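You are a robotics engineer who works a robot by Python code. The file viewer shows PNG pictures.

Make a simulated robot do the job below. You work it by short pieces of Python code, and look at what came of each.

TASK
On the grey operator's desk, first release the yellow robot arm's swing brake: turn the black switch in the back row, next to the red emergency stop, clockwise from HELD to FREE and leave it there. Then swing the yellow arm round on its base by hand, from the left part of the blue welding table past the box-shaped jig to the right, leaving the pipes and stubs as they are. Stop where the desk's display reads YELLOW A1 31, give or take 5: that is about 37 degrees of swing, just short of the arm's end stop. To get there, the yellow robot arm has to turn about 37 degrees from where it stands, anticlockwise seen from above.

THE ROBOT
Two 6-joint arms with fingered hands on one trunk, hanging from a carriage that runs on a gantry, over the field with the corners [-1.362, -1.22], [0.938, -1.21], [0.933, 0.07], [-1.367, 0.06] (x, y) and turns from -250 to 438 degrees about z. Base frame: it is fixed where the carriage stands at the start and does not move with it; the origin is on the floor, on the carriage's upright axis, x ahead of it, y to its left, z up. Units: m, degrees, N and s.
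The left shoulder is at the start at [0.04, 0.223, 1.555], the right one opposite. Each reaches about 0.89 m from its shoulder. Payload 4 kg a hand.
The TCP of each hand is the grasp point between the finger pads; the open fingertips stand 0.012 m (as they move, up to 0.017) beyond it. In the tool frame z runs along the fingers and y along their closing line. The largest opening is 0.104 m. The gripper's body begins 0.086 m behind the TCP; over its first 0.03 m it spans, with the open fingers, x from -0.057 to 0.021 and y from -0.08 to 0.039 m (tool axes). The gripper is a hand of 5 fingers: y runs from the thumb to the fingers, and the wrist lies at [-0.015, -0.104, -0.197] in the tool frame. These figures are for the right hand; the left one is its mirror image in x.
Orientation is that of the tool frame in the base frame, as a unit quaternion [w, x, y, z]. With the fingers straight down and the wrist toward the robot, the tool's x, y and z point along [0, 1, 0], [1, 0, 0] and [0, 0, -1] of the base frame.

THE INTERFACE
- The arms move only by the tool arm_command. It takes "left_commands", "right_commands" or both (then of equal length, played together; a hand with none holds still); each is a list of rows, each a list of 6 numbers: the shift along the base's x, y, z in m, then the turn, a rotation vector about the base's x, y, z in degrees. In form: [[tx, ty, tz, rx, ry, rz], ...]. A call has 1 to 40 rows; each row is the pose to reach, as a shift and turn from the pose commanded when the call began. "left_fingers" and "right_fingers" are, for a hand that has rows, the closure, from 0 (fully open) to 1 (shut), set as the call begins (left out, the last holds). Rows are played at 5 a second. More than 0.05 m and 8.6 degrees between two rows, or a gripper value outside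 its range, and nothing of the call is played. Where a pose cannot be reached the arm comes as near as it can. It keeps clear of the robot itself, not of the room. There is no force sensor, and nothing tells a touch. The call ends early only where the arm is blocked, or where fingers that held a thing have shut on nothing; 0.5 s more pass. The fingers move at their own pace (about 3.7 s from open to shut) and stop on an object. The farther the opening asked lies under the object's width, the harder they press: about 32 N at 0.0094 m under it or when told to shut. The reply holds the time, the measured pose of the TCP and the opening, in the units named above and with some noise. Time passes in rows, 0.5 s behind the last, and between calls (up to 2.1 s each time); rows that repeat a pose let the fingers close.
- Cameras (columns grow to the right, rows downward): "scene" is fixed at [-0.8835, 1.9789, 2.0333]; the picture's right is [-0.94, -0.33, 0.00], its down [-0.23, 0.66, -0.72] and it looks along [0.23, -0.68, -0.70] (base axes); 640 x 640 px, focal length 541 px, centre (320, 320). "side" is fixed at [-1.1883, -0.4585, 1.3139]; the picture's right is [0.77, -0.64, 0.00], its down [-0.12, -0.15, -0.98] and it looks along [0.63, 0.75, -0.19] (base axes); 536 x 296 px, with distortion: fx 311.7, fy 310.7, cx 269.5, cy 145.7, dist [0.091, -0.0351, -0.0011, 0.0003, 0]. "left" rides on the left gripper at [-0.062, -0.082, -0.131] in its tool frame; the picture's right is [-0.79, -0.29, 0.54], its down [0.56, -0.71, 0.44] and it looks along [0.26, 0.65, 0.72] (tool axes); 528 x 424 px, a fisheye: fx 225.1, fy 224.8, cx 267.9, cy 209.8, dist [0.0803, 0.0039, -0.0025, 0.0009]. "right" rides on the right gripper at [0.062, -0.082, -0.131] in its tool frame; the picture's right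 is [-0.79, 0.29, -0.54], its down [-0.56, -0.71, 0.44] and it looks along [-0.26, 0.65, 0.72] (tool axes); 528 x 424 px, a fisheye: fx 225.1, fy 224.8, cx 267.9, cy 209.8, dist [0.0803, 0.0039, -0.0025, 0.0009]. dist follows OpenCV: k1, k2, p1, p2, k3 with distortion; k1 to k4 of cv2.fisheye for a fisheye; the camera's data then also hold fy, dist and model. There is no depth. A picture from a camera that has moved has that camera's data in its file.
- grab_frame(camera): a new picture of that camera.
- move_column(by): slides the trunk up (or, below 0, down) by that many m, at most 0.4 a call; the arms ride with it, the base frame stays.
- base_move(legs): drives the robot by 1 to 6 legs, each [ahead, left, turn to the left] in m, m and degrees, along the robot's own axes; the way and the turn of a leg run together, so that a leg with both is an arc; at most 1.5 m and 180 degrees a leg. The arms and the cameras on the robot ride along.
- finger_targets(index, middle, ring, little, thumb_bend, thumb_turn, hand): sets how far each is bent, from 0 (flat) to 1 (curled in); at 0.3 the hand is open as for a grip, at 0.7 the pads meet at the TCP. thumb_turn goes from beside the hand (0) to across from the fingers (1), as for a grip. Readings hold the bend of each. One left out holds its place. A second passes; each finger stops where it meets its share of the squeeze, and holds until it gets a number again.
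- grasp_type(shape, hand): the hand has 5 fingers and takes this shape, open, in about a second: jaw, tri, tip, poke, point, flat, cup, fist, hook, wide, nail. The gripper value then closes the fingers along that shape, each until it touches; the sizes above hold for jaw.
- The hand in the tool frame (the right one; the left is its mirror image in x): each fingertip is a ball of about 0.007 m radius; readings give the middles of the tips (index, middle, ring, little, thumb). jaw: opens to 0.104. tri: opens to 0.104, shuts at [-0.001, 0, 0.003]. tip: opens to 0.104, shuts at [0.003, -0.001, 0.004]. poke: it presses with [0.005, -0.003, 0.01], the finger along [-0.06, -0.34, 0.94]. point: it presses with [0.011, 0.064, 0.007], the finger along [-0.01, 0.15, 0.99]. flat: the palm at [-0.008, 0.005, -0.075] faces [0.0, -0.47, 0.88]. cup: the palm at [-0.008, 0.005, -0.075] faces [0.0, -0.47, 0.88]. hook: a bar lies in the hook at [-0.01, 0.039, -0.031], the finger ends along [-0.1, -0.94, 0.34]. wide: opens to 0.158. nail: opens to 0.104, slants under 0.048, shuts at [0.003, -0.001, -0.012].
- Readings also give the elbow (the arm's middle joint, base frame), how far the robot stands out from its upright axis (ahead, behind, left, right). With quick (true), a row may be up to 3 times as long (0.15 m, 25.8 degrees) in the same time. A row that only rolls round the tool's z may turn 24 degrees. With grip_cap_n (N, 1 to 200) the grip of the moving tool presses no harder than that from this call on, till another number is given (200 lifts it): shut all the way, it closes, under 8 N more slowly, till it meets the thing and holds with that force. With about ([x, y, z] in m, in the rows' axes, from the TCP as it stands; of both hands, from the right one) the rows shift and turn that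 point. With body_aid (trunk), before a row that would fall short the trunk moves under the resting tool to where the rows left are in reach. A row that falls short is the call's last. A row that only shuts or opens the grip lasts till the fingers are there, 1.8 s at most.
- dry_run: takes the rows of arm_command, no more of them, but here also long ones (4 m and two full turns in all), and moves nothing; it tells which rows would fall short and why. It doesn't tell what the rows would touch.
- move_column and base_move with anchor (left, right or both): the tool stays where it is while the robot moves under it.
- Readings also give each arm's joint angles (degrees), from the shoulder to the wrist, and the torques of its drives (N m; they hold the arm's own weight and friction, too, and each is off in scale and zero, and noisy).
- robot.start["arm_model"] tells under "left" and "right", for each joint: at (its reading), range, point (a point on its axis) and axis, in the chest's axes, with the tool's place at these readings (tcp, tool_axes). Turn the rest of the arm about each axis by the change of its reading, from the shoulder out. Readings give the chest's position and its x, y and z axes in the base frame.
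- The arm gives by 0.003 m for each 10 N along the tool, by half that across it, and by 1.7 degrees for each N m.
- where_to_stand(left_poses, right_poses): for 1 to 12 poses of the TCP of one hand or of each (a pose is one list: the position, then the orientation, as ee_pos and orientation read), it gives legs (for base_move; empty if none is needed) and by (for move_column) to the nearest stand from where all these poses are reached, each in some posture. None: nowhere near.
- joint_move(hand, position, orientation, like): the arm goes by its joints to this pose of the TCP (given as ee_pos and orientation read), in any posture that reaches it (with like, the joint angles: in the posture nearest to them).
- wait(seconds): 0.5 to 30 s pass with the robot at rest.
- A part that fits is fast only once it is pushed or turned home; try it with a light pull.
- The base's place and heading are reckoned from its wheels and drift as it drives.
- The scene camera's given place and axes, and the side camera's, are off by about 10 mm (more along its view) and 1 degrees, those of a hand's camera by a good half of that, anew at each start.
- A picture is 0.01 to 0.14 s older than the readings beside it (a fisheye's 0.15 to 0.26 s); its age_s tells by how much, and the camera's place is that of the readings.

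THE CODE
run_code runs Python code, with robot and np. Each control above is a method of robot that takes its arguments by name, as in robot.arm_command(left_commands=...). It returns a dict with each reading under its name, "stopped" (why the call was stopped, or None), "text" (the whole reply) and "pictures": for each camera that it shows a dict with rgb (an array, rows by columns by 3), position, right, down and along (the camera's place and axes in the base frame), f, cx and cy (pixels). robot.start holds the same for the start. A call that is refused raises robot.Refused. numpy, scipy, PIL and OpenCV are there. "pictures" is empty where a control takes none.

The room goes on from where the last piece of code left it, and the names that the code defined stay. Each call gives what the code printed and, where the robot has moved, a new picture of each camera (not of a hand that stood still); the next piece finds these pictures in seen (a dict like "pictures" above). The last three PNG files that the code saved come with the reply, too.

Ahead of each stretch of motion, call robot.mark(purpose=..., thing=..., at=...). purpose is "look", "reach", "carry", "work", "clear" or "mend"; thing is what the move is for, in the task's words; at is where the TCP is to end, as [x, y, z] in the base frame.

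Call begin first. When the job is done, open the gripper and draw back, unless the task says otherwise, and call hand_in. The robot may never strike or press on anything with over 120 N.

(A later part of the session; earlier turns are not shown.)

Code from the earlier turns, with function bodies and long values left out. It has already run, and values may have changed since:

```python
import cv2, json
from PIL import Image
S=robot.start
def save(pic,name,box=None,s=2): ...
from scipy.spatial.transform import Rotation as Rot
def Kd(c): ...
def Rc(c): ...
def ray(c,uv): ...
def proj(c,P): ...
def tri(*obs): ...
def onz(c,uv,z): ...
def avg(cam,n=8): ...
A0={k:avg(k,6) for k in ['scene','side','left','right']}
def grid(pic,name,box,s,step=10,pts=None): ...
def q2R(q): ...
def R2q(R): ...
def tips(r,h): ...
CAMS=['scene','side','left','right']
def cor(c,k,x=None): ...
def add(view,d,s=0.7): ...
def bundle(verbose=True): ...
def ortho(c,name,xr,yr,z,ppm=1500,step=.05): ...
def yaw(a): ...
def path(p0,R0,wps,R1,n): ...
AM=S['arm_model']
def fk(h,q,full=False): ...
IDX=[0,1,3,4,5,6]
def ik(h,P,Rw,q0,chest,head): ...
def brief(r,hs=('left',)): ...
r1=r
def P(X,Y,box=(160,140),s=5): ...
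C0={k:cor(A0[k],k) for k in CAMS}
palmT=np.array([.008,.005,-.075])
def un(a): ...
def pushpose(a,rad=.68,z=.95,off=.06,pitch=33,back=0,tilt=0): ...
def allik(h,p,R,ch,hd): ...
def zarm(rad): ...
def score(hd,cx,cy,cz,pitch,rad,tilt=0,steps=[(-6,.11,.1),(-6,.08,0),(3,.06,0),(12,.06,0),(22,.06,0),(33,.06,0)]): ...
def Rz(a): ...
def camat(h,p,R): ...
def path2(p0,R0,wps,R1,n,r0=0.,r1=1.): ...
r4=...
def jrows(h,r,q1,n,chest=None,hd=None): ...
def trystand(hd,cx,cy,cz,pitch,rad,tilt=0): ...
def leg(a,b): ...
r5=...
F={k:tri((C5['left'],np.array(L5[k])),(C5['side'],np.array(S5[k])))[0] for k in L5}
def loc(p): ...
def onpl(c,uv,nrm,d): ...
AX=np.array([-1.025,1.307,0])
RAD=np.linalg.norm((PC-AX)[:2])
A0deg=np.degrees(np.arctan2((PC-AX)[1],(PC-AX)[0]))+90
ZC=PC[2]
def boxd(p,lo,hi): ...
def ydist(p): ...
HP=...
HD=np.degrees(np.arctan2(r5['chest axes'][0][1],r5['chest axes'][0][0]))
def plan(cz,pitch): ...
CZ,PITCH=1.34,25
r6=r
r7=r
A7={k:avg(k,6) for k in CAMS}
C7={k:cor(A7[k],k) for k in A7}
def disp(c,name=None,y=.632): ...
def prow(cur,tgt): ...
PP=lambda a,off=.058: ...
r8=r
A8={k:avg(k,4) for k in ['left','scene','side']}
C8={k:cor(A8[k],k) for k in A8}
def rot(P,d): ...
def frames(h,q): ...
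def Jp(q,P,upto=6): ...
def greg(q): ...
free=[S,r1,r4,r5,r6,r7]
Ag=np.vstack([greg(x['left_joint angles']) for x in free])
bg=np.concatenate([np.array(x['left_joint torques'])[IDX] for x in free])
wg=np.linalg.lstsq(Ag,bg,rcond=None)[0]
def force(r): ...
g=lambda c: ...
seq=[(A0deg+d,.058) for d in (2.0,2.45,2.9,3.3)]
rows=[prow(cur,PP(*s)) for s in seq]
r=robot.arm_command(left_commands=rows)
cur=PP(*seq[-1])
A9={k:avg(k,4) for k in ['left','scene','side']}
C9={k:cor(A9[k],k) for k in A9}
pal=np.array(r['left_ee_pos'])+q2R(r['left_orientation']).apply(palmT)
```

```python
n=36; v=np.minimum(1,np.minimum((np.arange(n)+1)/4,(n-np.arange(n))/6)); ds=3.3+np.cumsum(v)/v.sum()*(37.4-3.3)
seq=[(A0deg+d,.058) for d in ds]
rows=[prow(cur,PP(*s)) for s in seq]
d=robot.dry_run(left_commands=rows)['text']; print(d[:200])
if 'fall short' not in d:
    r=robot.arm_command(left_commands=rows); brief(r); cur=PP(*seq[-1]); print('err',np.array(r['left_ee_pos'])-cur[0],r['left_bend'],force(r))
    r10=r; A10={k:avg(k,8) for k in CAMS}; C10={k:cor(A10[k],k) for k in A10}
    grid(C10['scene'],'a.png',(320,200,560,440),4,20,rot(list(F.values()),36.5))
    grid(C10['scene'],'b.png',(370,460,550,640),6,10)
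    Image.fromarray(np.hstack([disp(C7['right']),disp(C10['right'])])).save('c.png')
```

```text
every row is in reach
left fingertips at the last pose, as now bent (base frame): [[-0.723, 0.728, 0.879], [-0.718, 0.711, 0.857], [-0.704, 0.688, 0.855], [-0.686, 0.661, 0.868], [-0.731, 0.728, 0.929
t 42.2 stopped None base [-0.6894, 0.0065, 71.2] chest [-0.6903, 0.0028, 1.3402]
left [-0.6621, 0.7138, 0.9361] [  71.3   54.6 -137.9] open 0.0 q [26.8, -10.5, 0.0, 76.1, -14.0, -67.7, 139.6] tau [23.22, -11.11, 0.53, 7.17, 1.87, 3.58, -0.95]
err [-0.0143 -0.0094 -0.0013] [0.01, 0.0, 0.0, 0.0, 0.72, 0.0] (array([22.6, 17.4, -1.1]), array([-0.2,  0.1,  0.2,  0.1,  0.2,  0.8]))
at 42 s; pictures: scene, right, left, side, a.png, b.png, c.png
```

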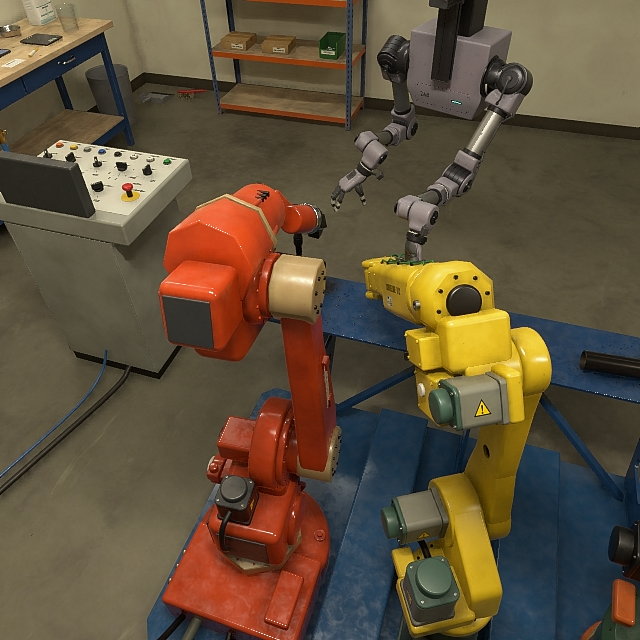

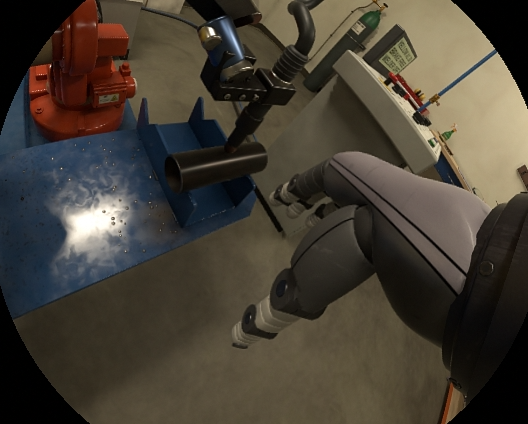

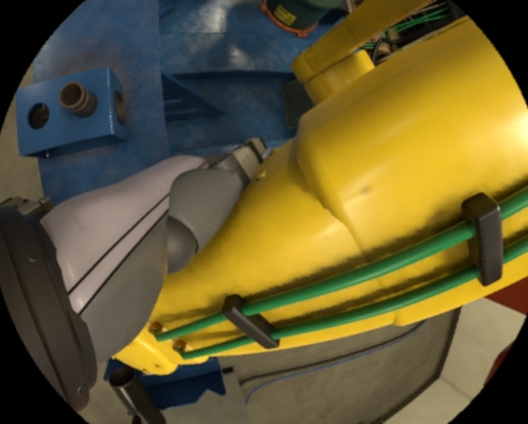

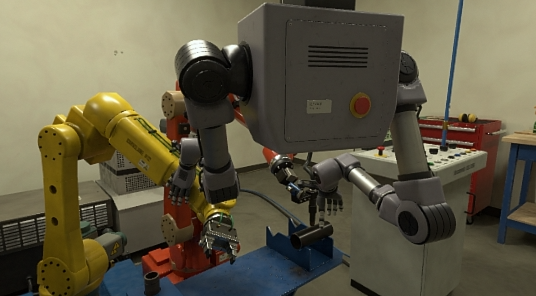

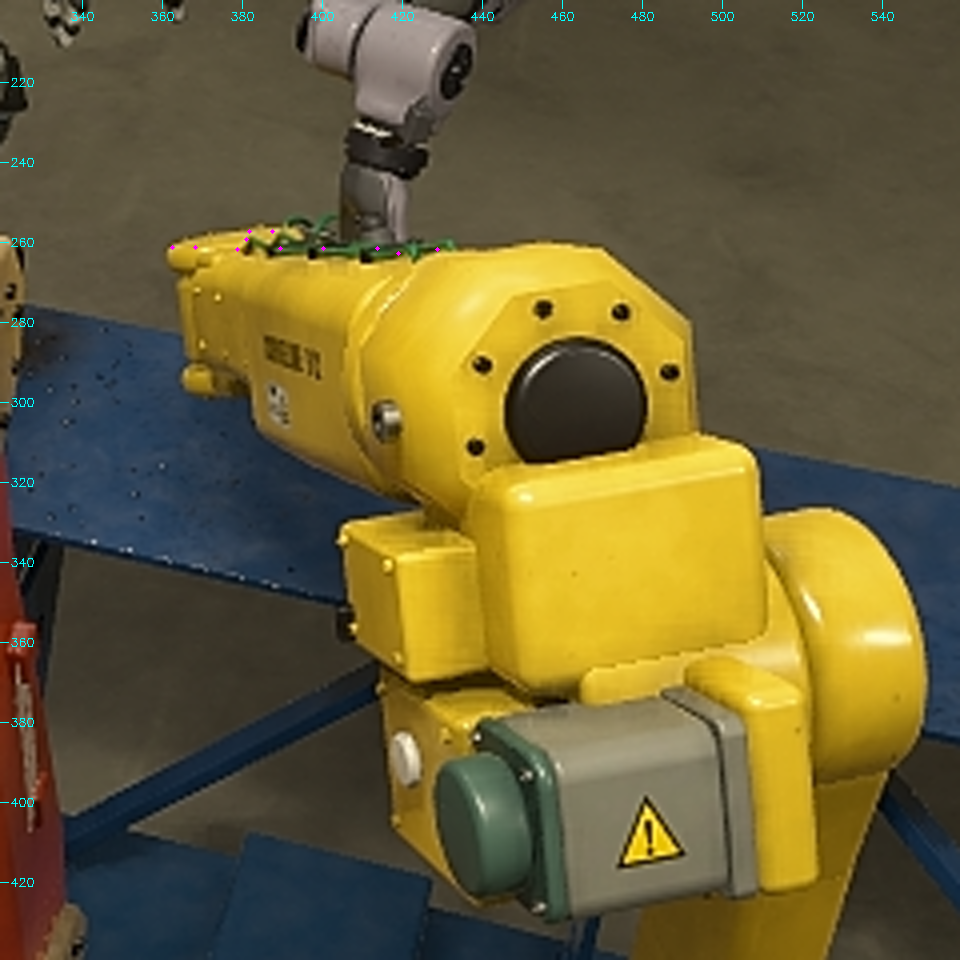

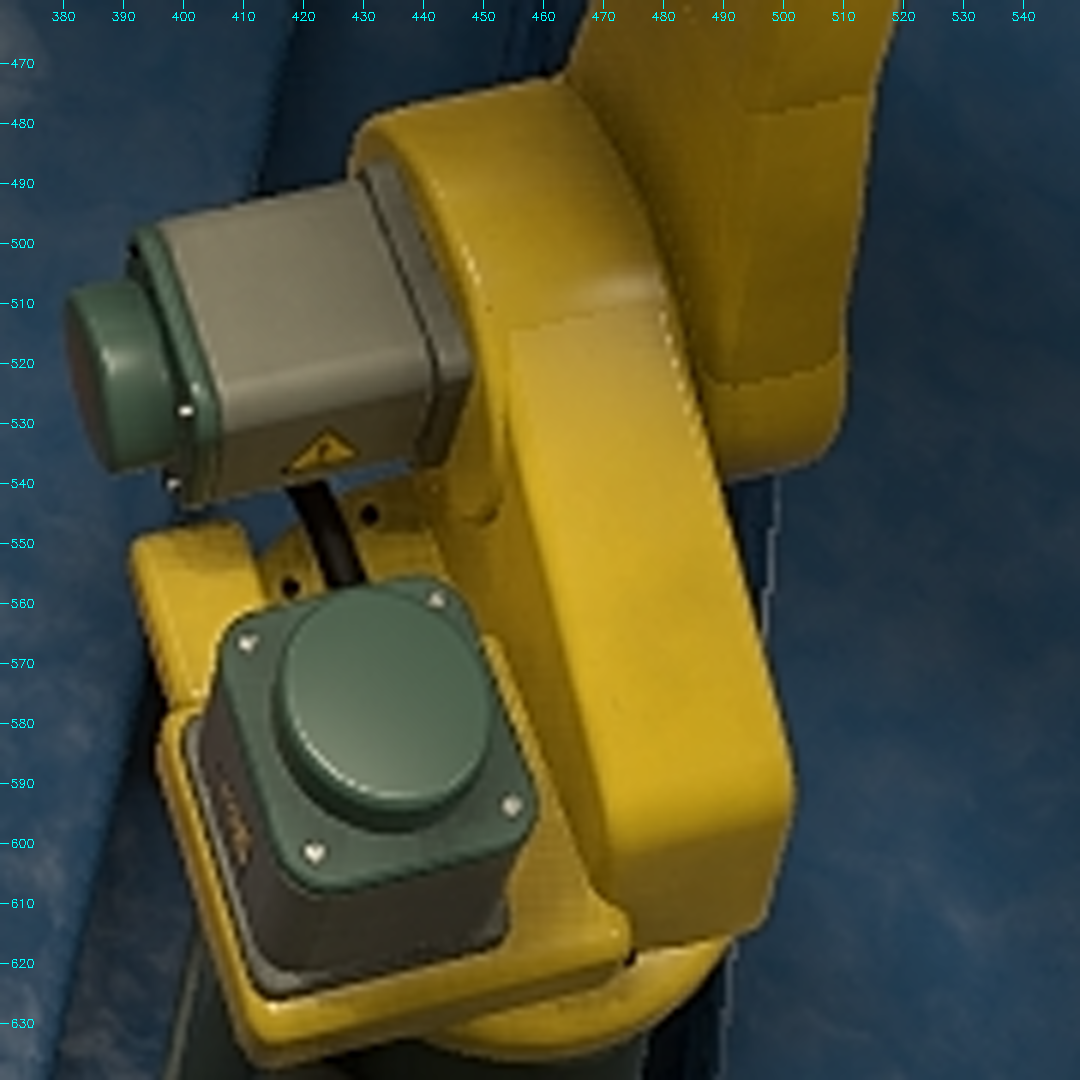

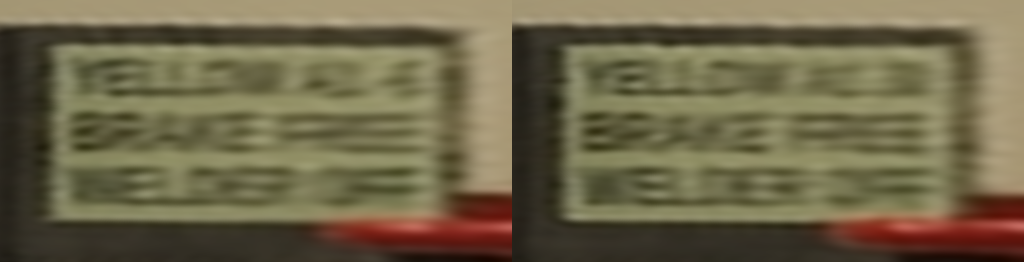

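```python
Pb=lambda X,Y:(370+X/6-.5,460+Y/6-.5)
a=np.array([onz(C0['scene'],Pb(*p),.555)[:2] for p in [(242,444),(430,522),(183,625),(377,708)]])
b=np.array([onz(C0['scene'],Pb(*p),.555)[:2] for p in [(247,642),(436,599),(314,852),(511,804)]])
za=(a-a.mean(0))@[1,1j]; zb=(b-b.mean(0))@[1,1j]; print('screws',np.degrees(np.angle((zb*za.conj()).sum())))
for k,uv in dict(cl3=(250,321),cl2=(487,238)).items():
    uv8=dict(cl3=(249,316),cl2=(479,236))[k]
    p=onz(C10['left'],uv,F[k][2])-AX; p0=onz(C8['left'],uv8,F[k][2])-AX
    print(k,np.degrees(np.arctan2(p[1],p[0])-np.arctan2(p0[1],p0[0]))+.1)
Image.fromarray(cv2.resize(np.hstack([A0['side']['rgb'][255:296,120:180],A10['side']['rgb'][255:296,120:180]]),None,fx=8,fy=8,interpolation=cv2.INTER_CUBIC)).save('a.png')
# withdrawal plan
aE=A0deg+37.4; u,nv=un(aE); pE,RE=cur
for tgt in [pE-nv*.13+u*.10+[0,0,.09],pE-nv*.15+u*.06+[0,0,.08]]:
    q=r10['left_joint angles']; rowsW=path2(pE,RE,[pE-nv*.055+[0,0,.003],tgt],RE,9)
    for row in rowsW: q,e,pts=ik('left',pE+row[:3],RE,q,np.array(r10['chest position']),HD)
    print(tgt,q.round(),e,pts[3],min(ydist(rot(x,-36.5)) for x in tgt+RE.apply(HP[:-1])),robot.dry_run(left_commands=rowsW)['text'][:120])
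```

```text
screws 35.90713681334991
cl3 36.11278033647498
cl2 36.18707488596632
[-0.705   0.5695  1.0274] [ 10. -21.   0. 119. -21. -92. 124.] 2.11323707060431e-11 [-0.7414  0.1545  1.0308] 0.11775015343375686 left hand would fall short: row 6, 7, 8, 9 (row 6: the arm would meet the robot's body; short by 0.014 m and 0.0 degrees
[-0.7432  0.5928  1.0174] [ 11. -10.   0. 118. -11. -93. 130.] 8.435372054917341e-15 [-0.8035  0.1807  1.0126] 0.12625429908635347 every row is in reach
left fingertips at the last pose, as now bent (base frame): [[-0.819, 0.598, 0.958], [-0.813, 0.58
at 42 s; pictures: scene, side, a.png
```

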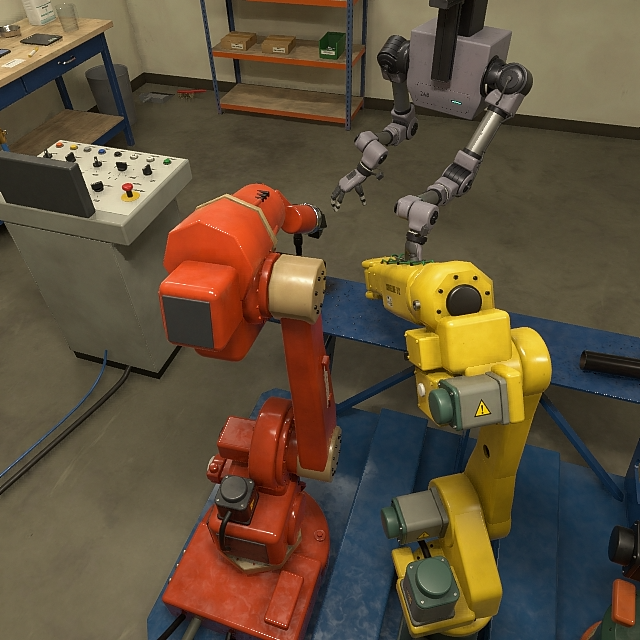

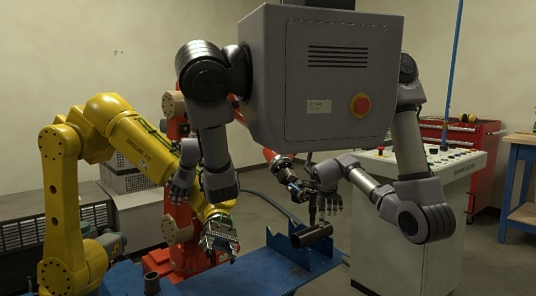

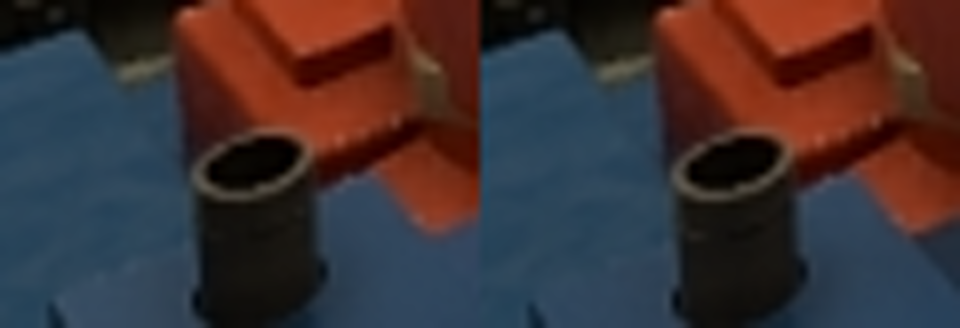

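```python
tgt=pE-nv*.18+u*.05+[0,0,.08]
rowsW=path2(pE,RE,[pE-nv*.055+[0,0,.003],tgt],RE,9)
d=robot.dry_run(left_commands=rowsW)['text']; print(d[:100])
if 'fall short' not in d:
    robot.mark(purpose='clear',thing='yellow robot arm',at=tgt.tolist())
    r=robot.arm_command(left_commands=rowsW); brief(r); print(force(r))
    A11={k:avg(k,8) for k in CAMS}; C11={k:cor(A11[k],k) for k in A11}
    g=lambda c:cv2.cvtColor(c['rgb'][275:420,410:540],cv2.COLOR_RGB2GRAY).astype(np.float32)
    print('arm shift px',cv2.findTransformECC(g(A10['scene']),g(A11['scene']),np.eye(2,3,dtype=np.float32),cv2.MOTION_TRANSLATION)[1][:,2])
    Image.fromarray(np.hstack([disp(C10['right']),disp(C11['right'])])).save('a.png')
    Image.fromarray(cv2.resize(np.vstack([np.hstack([A['scene']['rgb'][135:215,40:190],A['scene']['rgb'][320:400,570:640]]) for A in (A0,A11)]),None,fx=5,fy=5,interpolation=cv2.INTER_CUBIC)).save('b.png')
```

```text
every row is in reach
left fingertips at the last pose, as now bent (base frame): [[-0.85, 0.591, 0.
t 44.5 stopped None base [-0.6893, 0.0065, 71.2] chest [-0.6875, 0.0045, 1.3402]
left [-0.7731, 0.5852, 1.0182] [  72.1   53.2 -139.4] open 0.0 q [7.5, -3.1, 0.0, 122.5, -4.6, -95.2, 132.8] tau [9.98, -0.35, 0.52, 6.45, -0.56, 0.71, -0.04]
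(array([ 2.4, -0.7,  2.2]), array([ 0. ,  0.4,  0.1,  0.2, -0.1,  0. ]))
arm shift px [-0.0164 -0.0025]
at 44 s; pictures: scene, right, left, side, a.png, b.png
```

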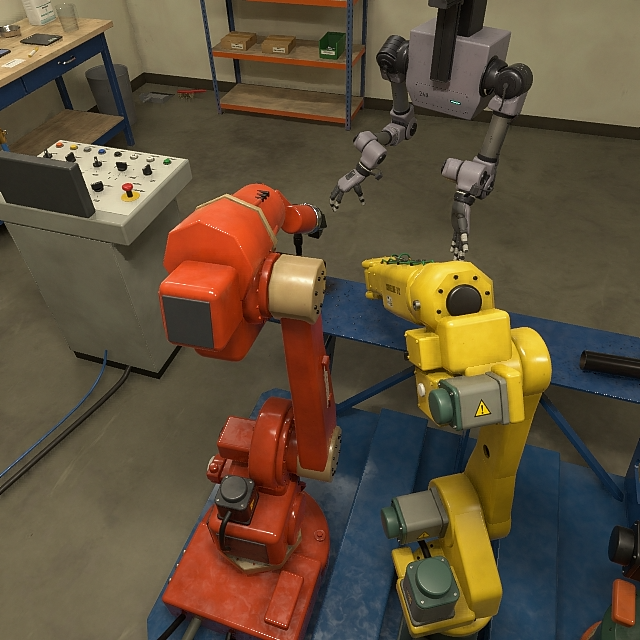

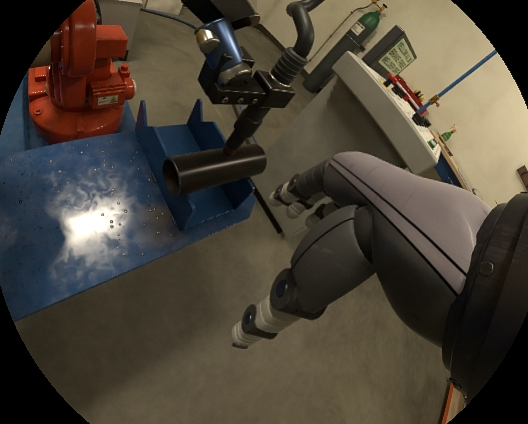

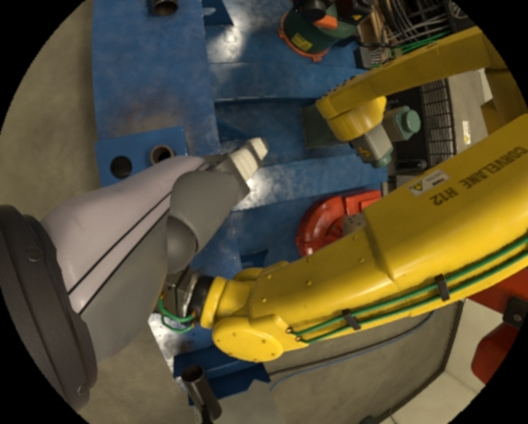

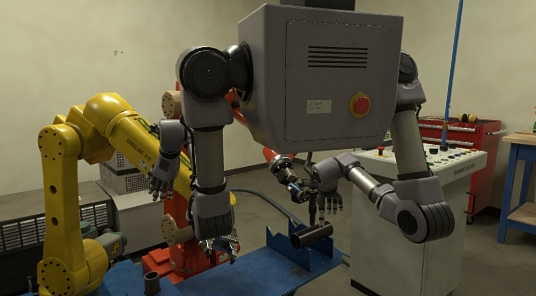

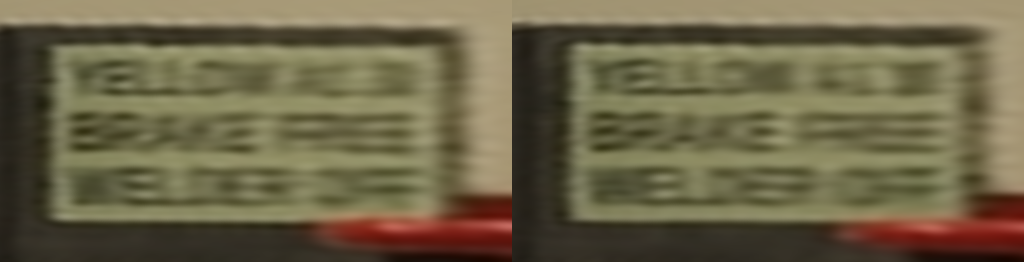

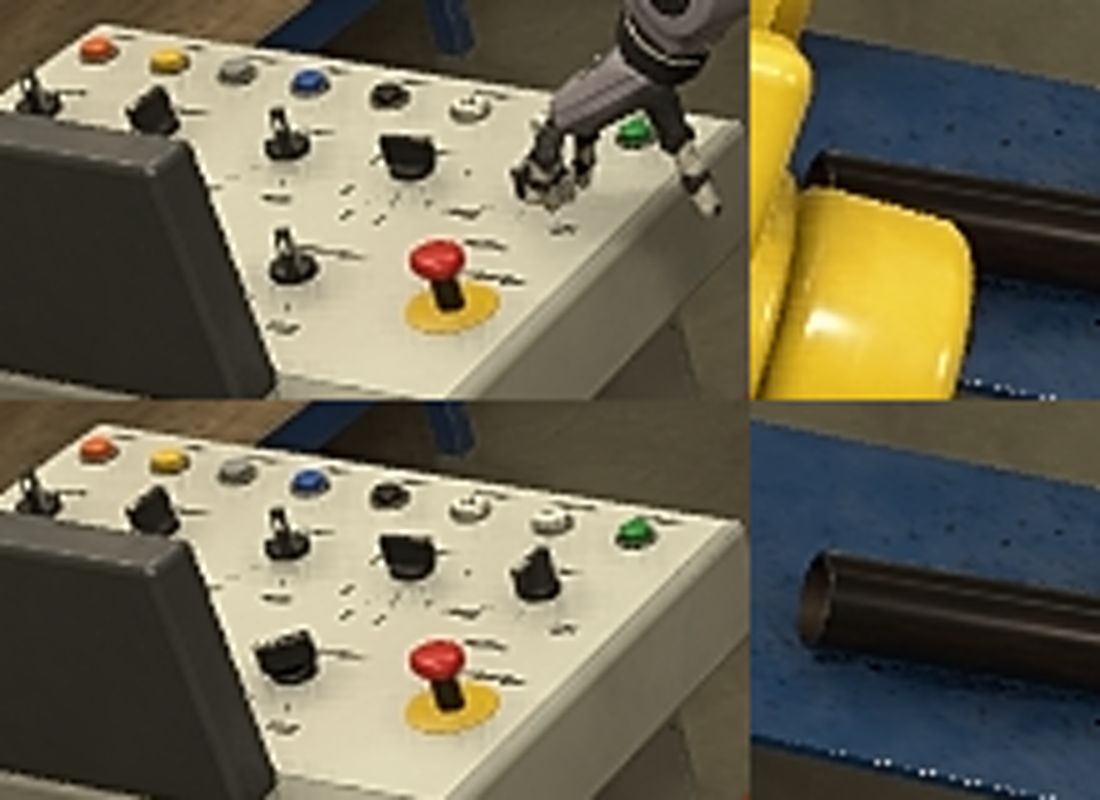

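Request:
hand_in()

```text
Handed in.
```

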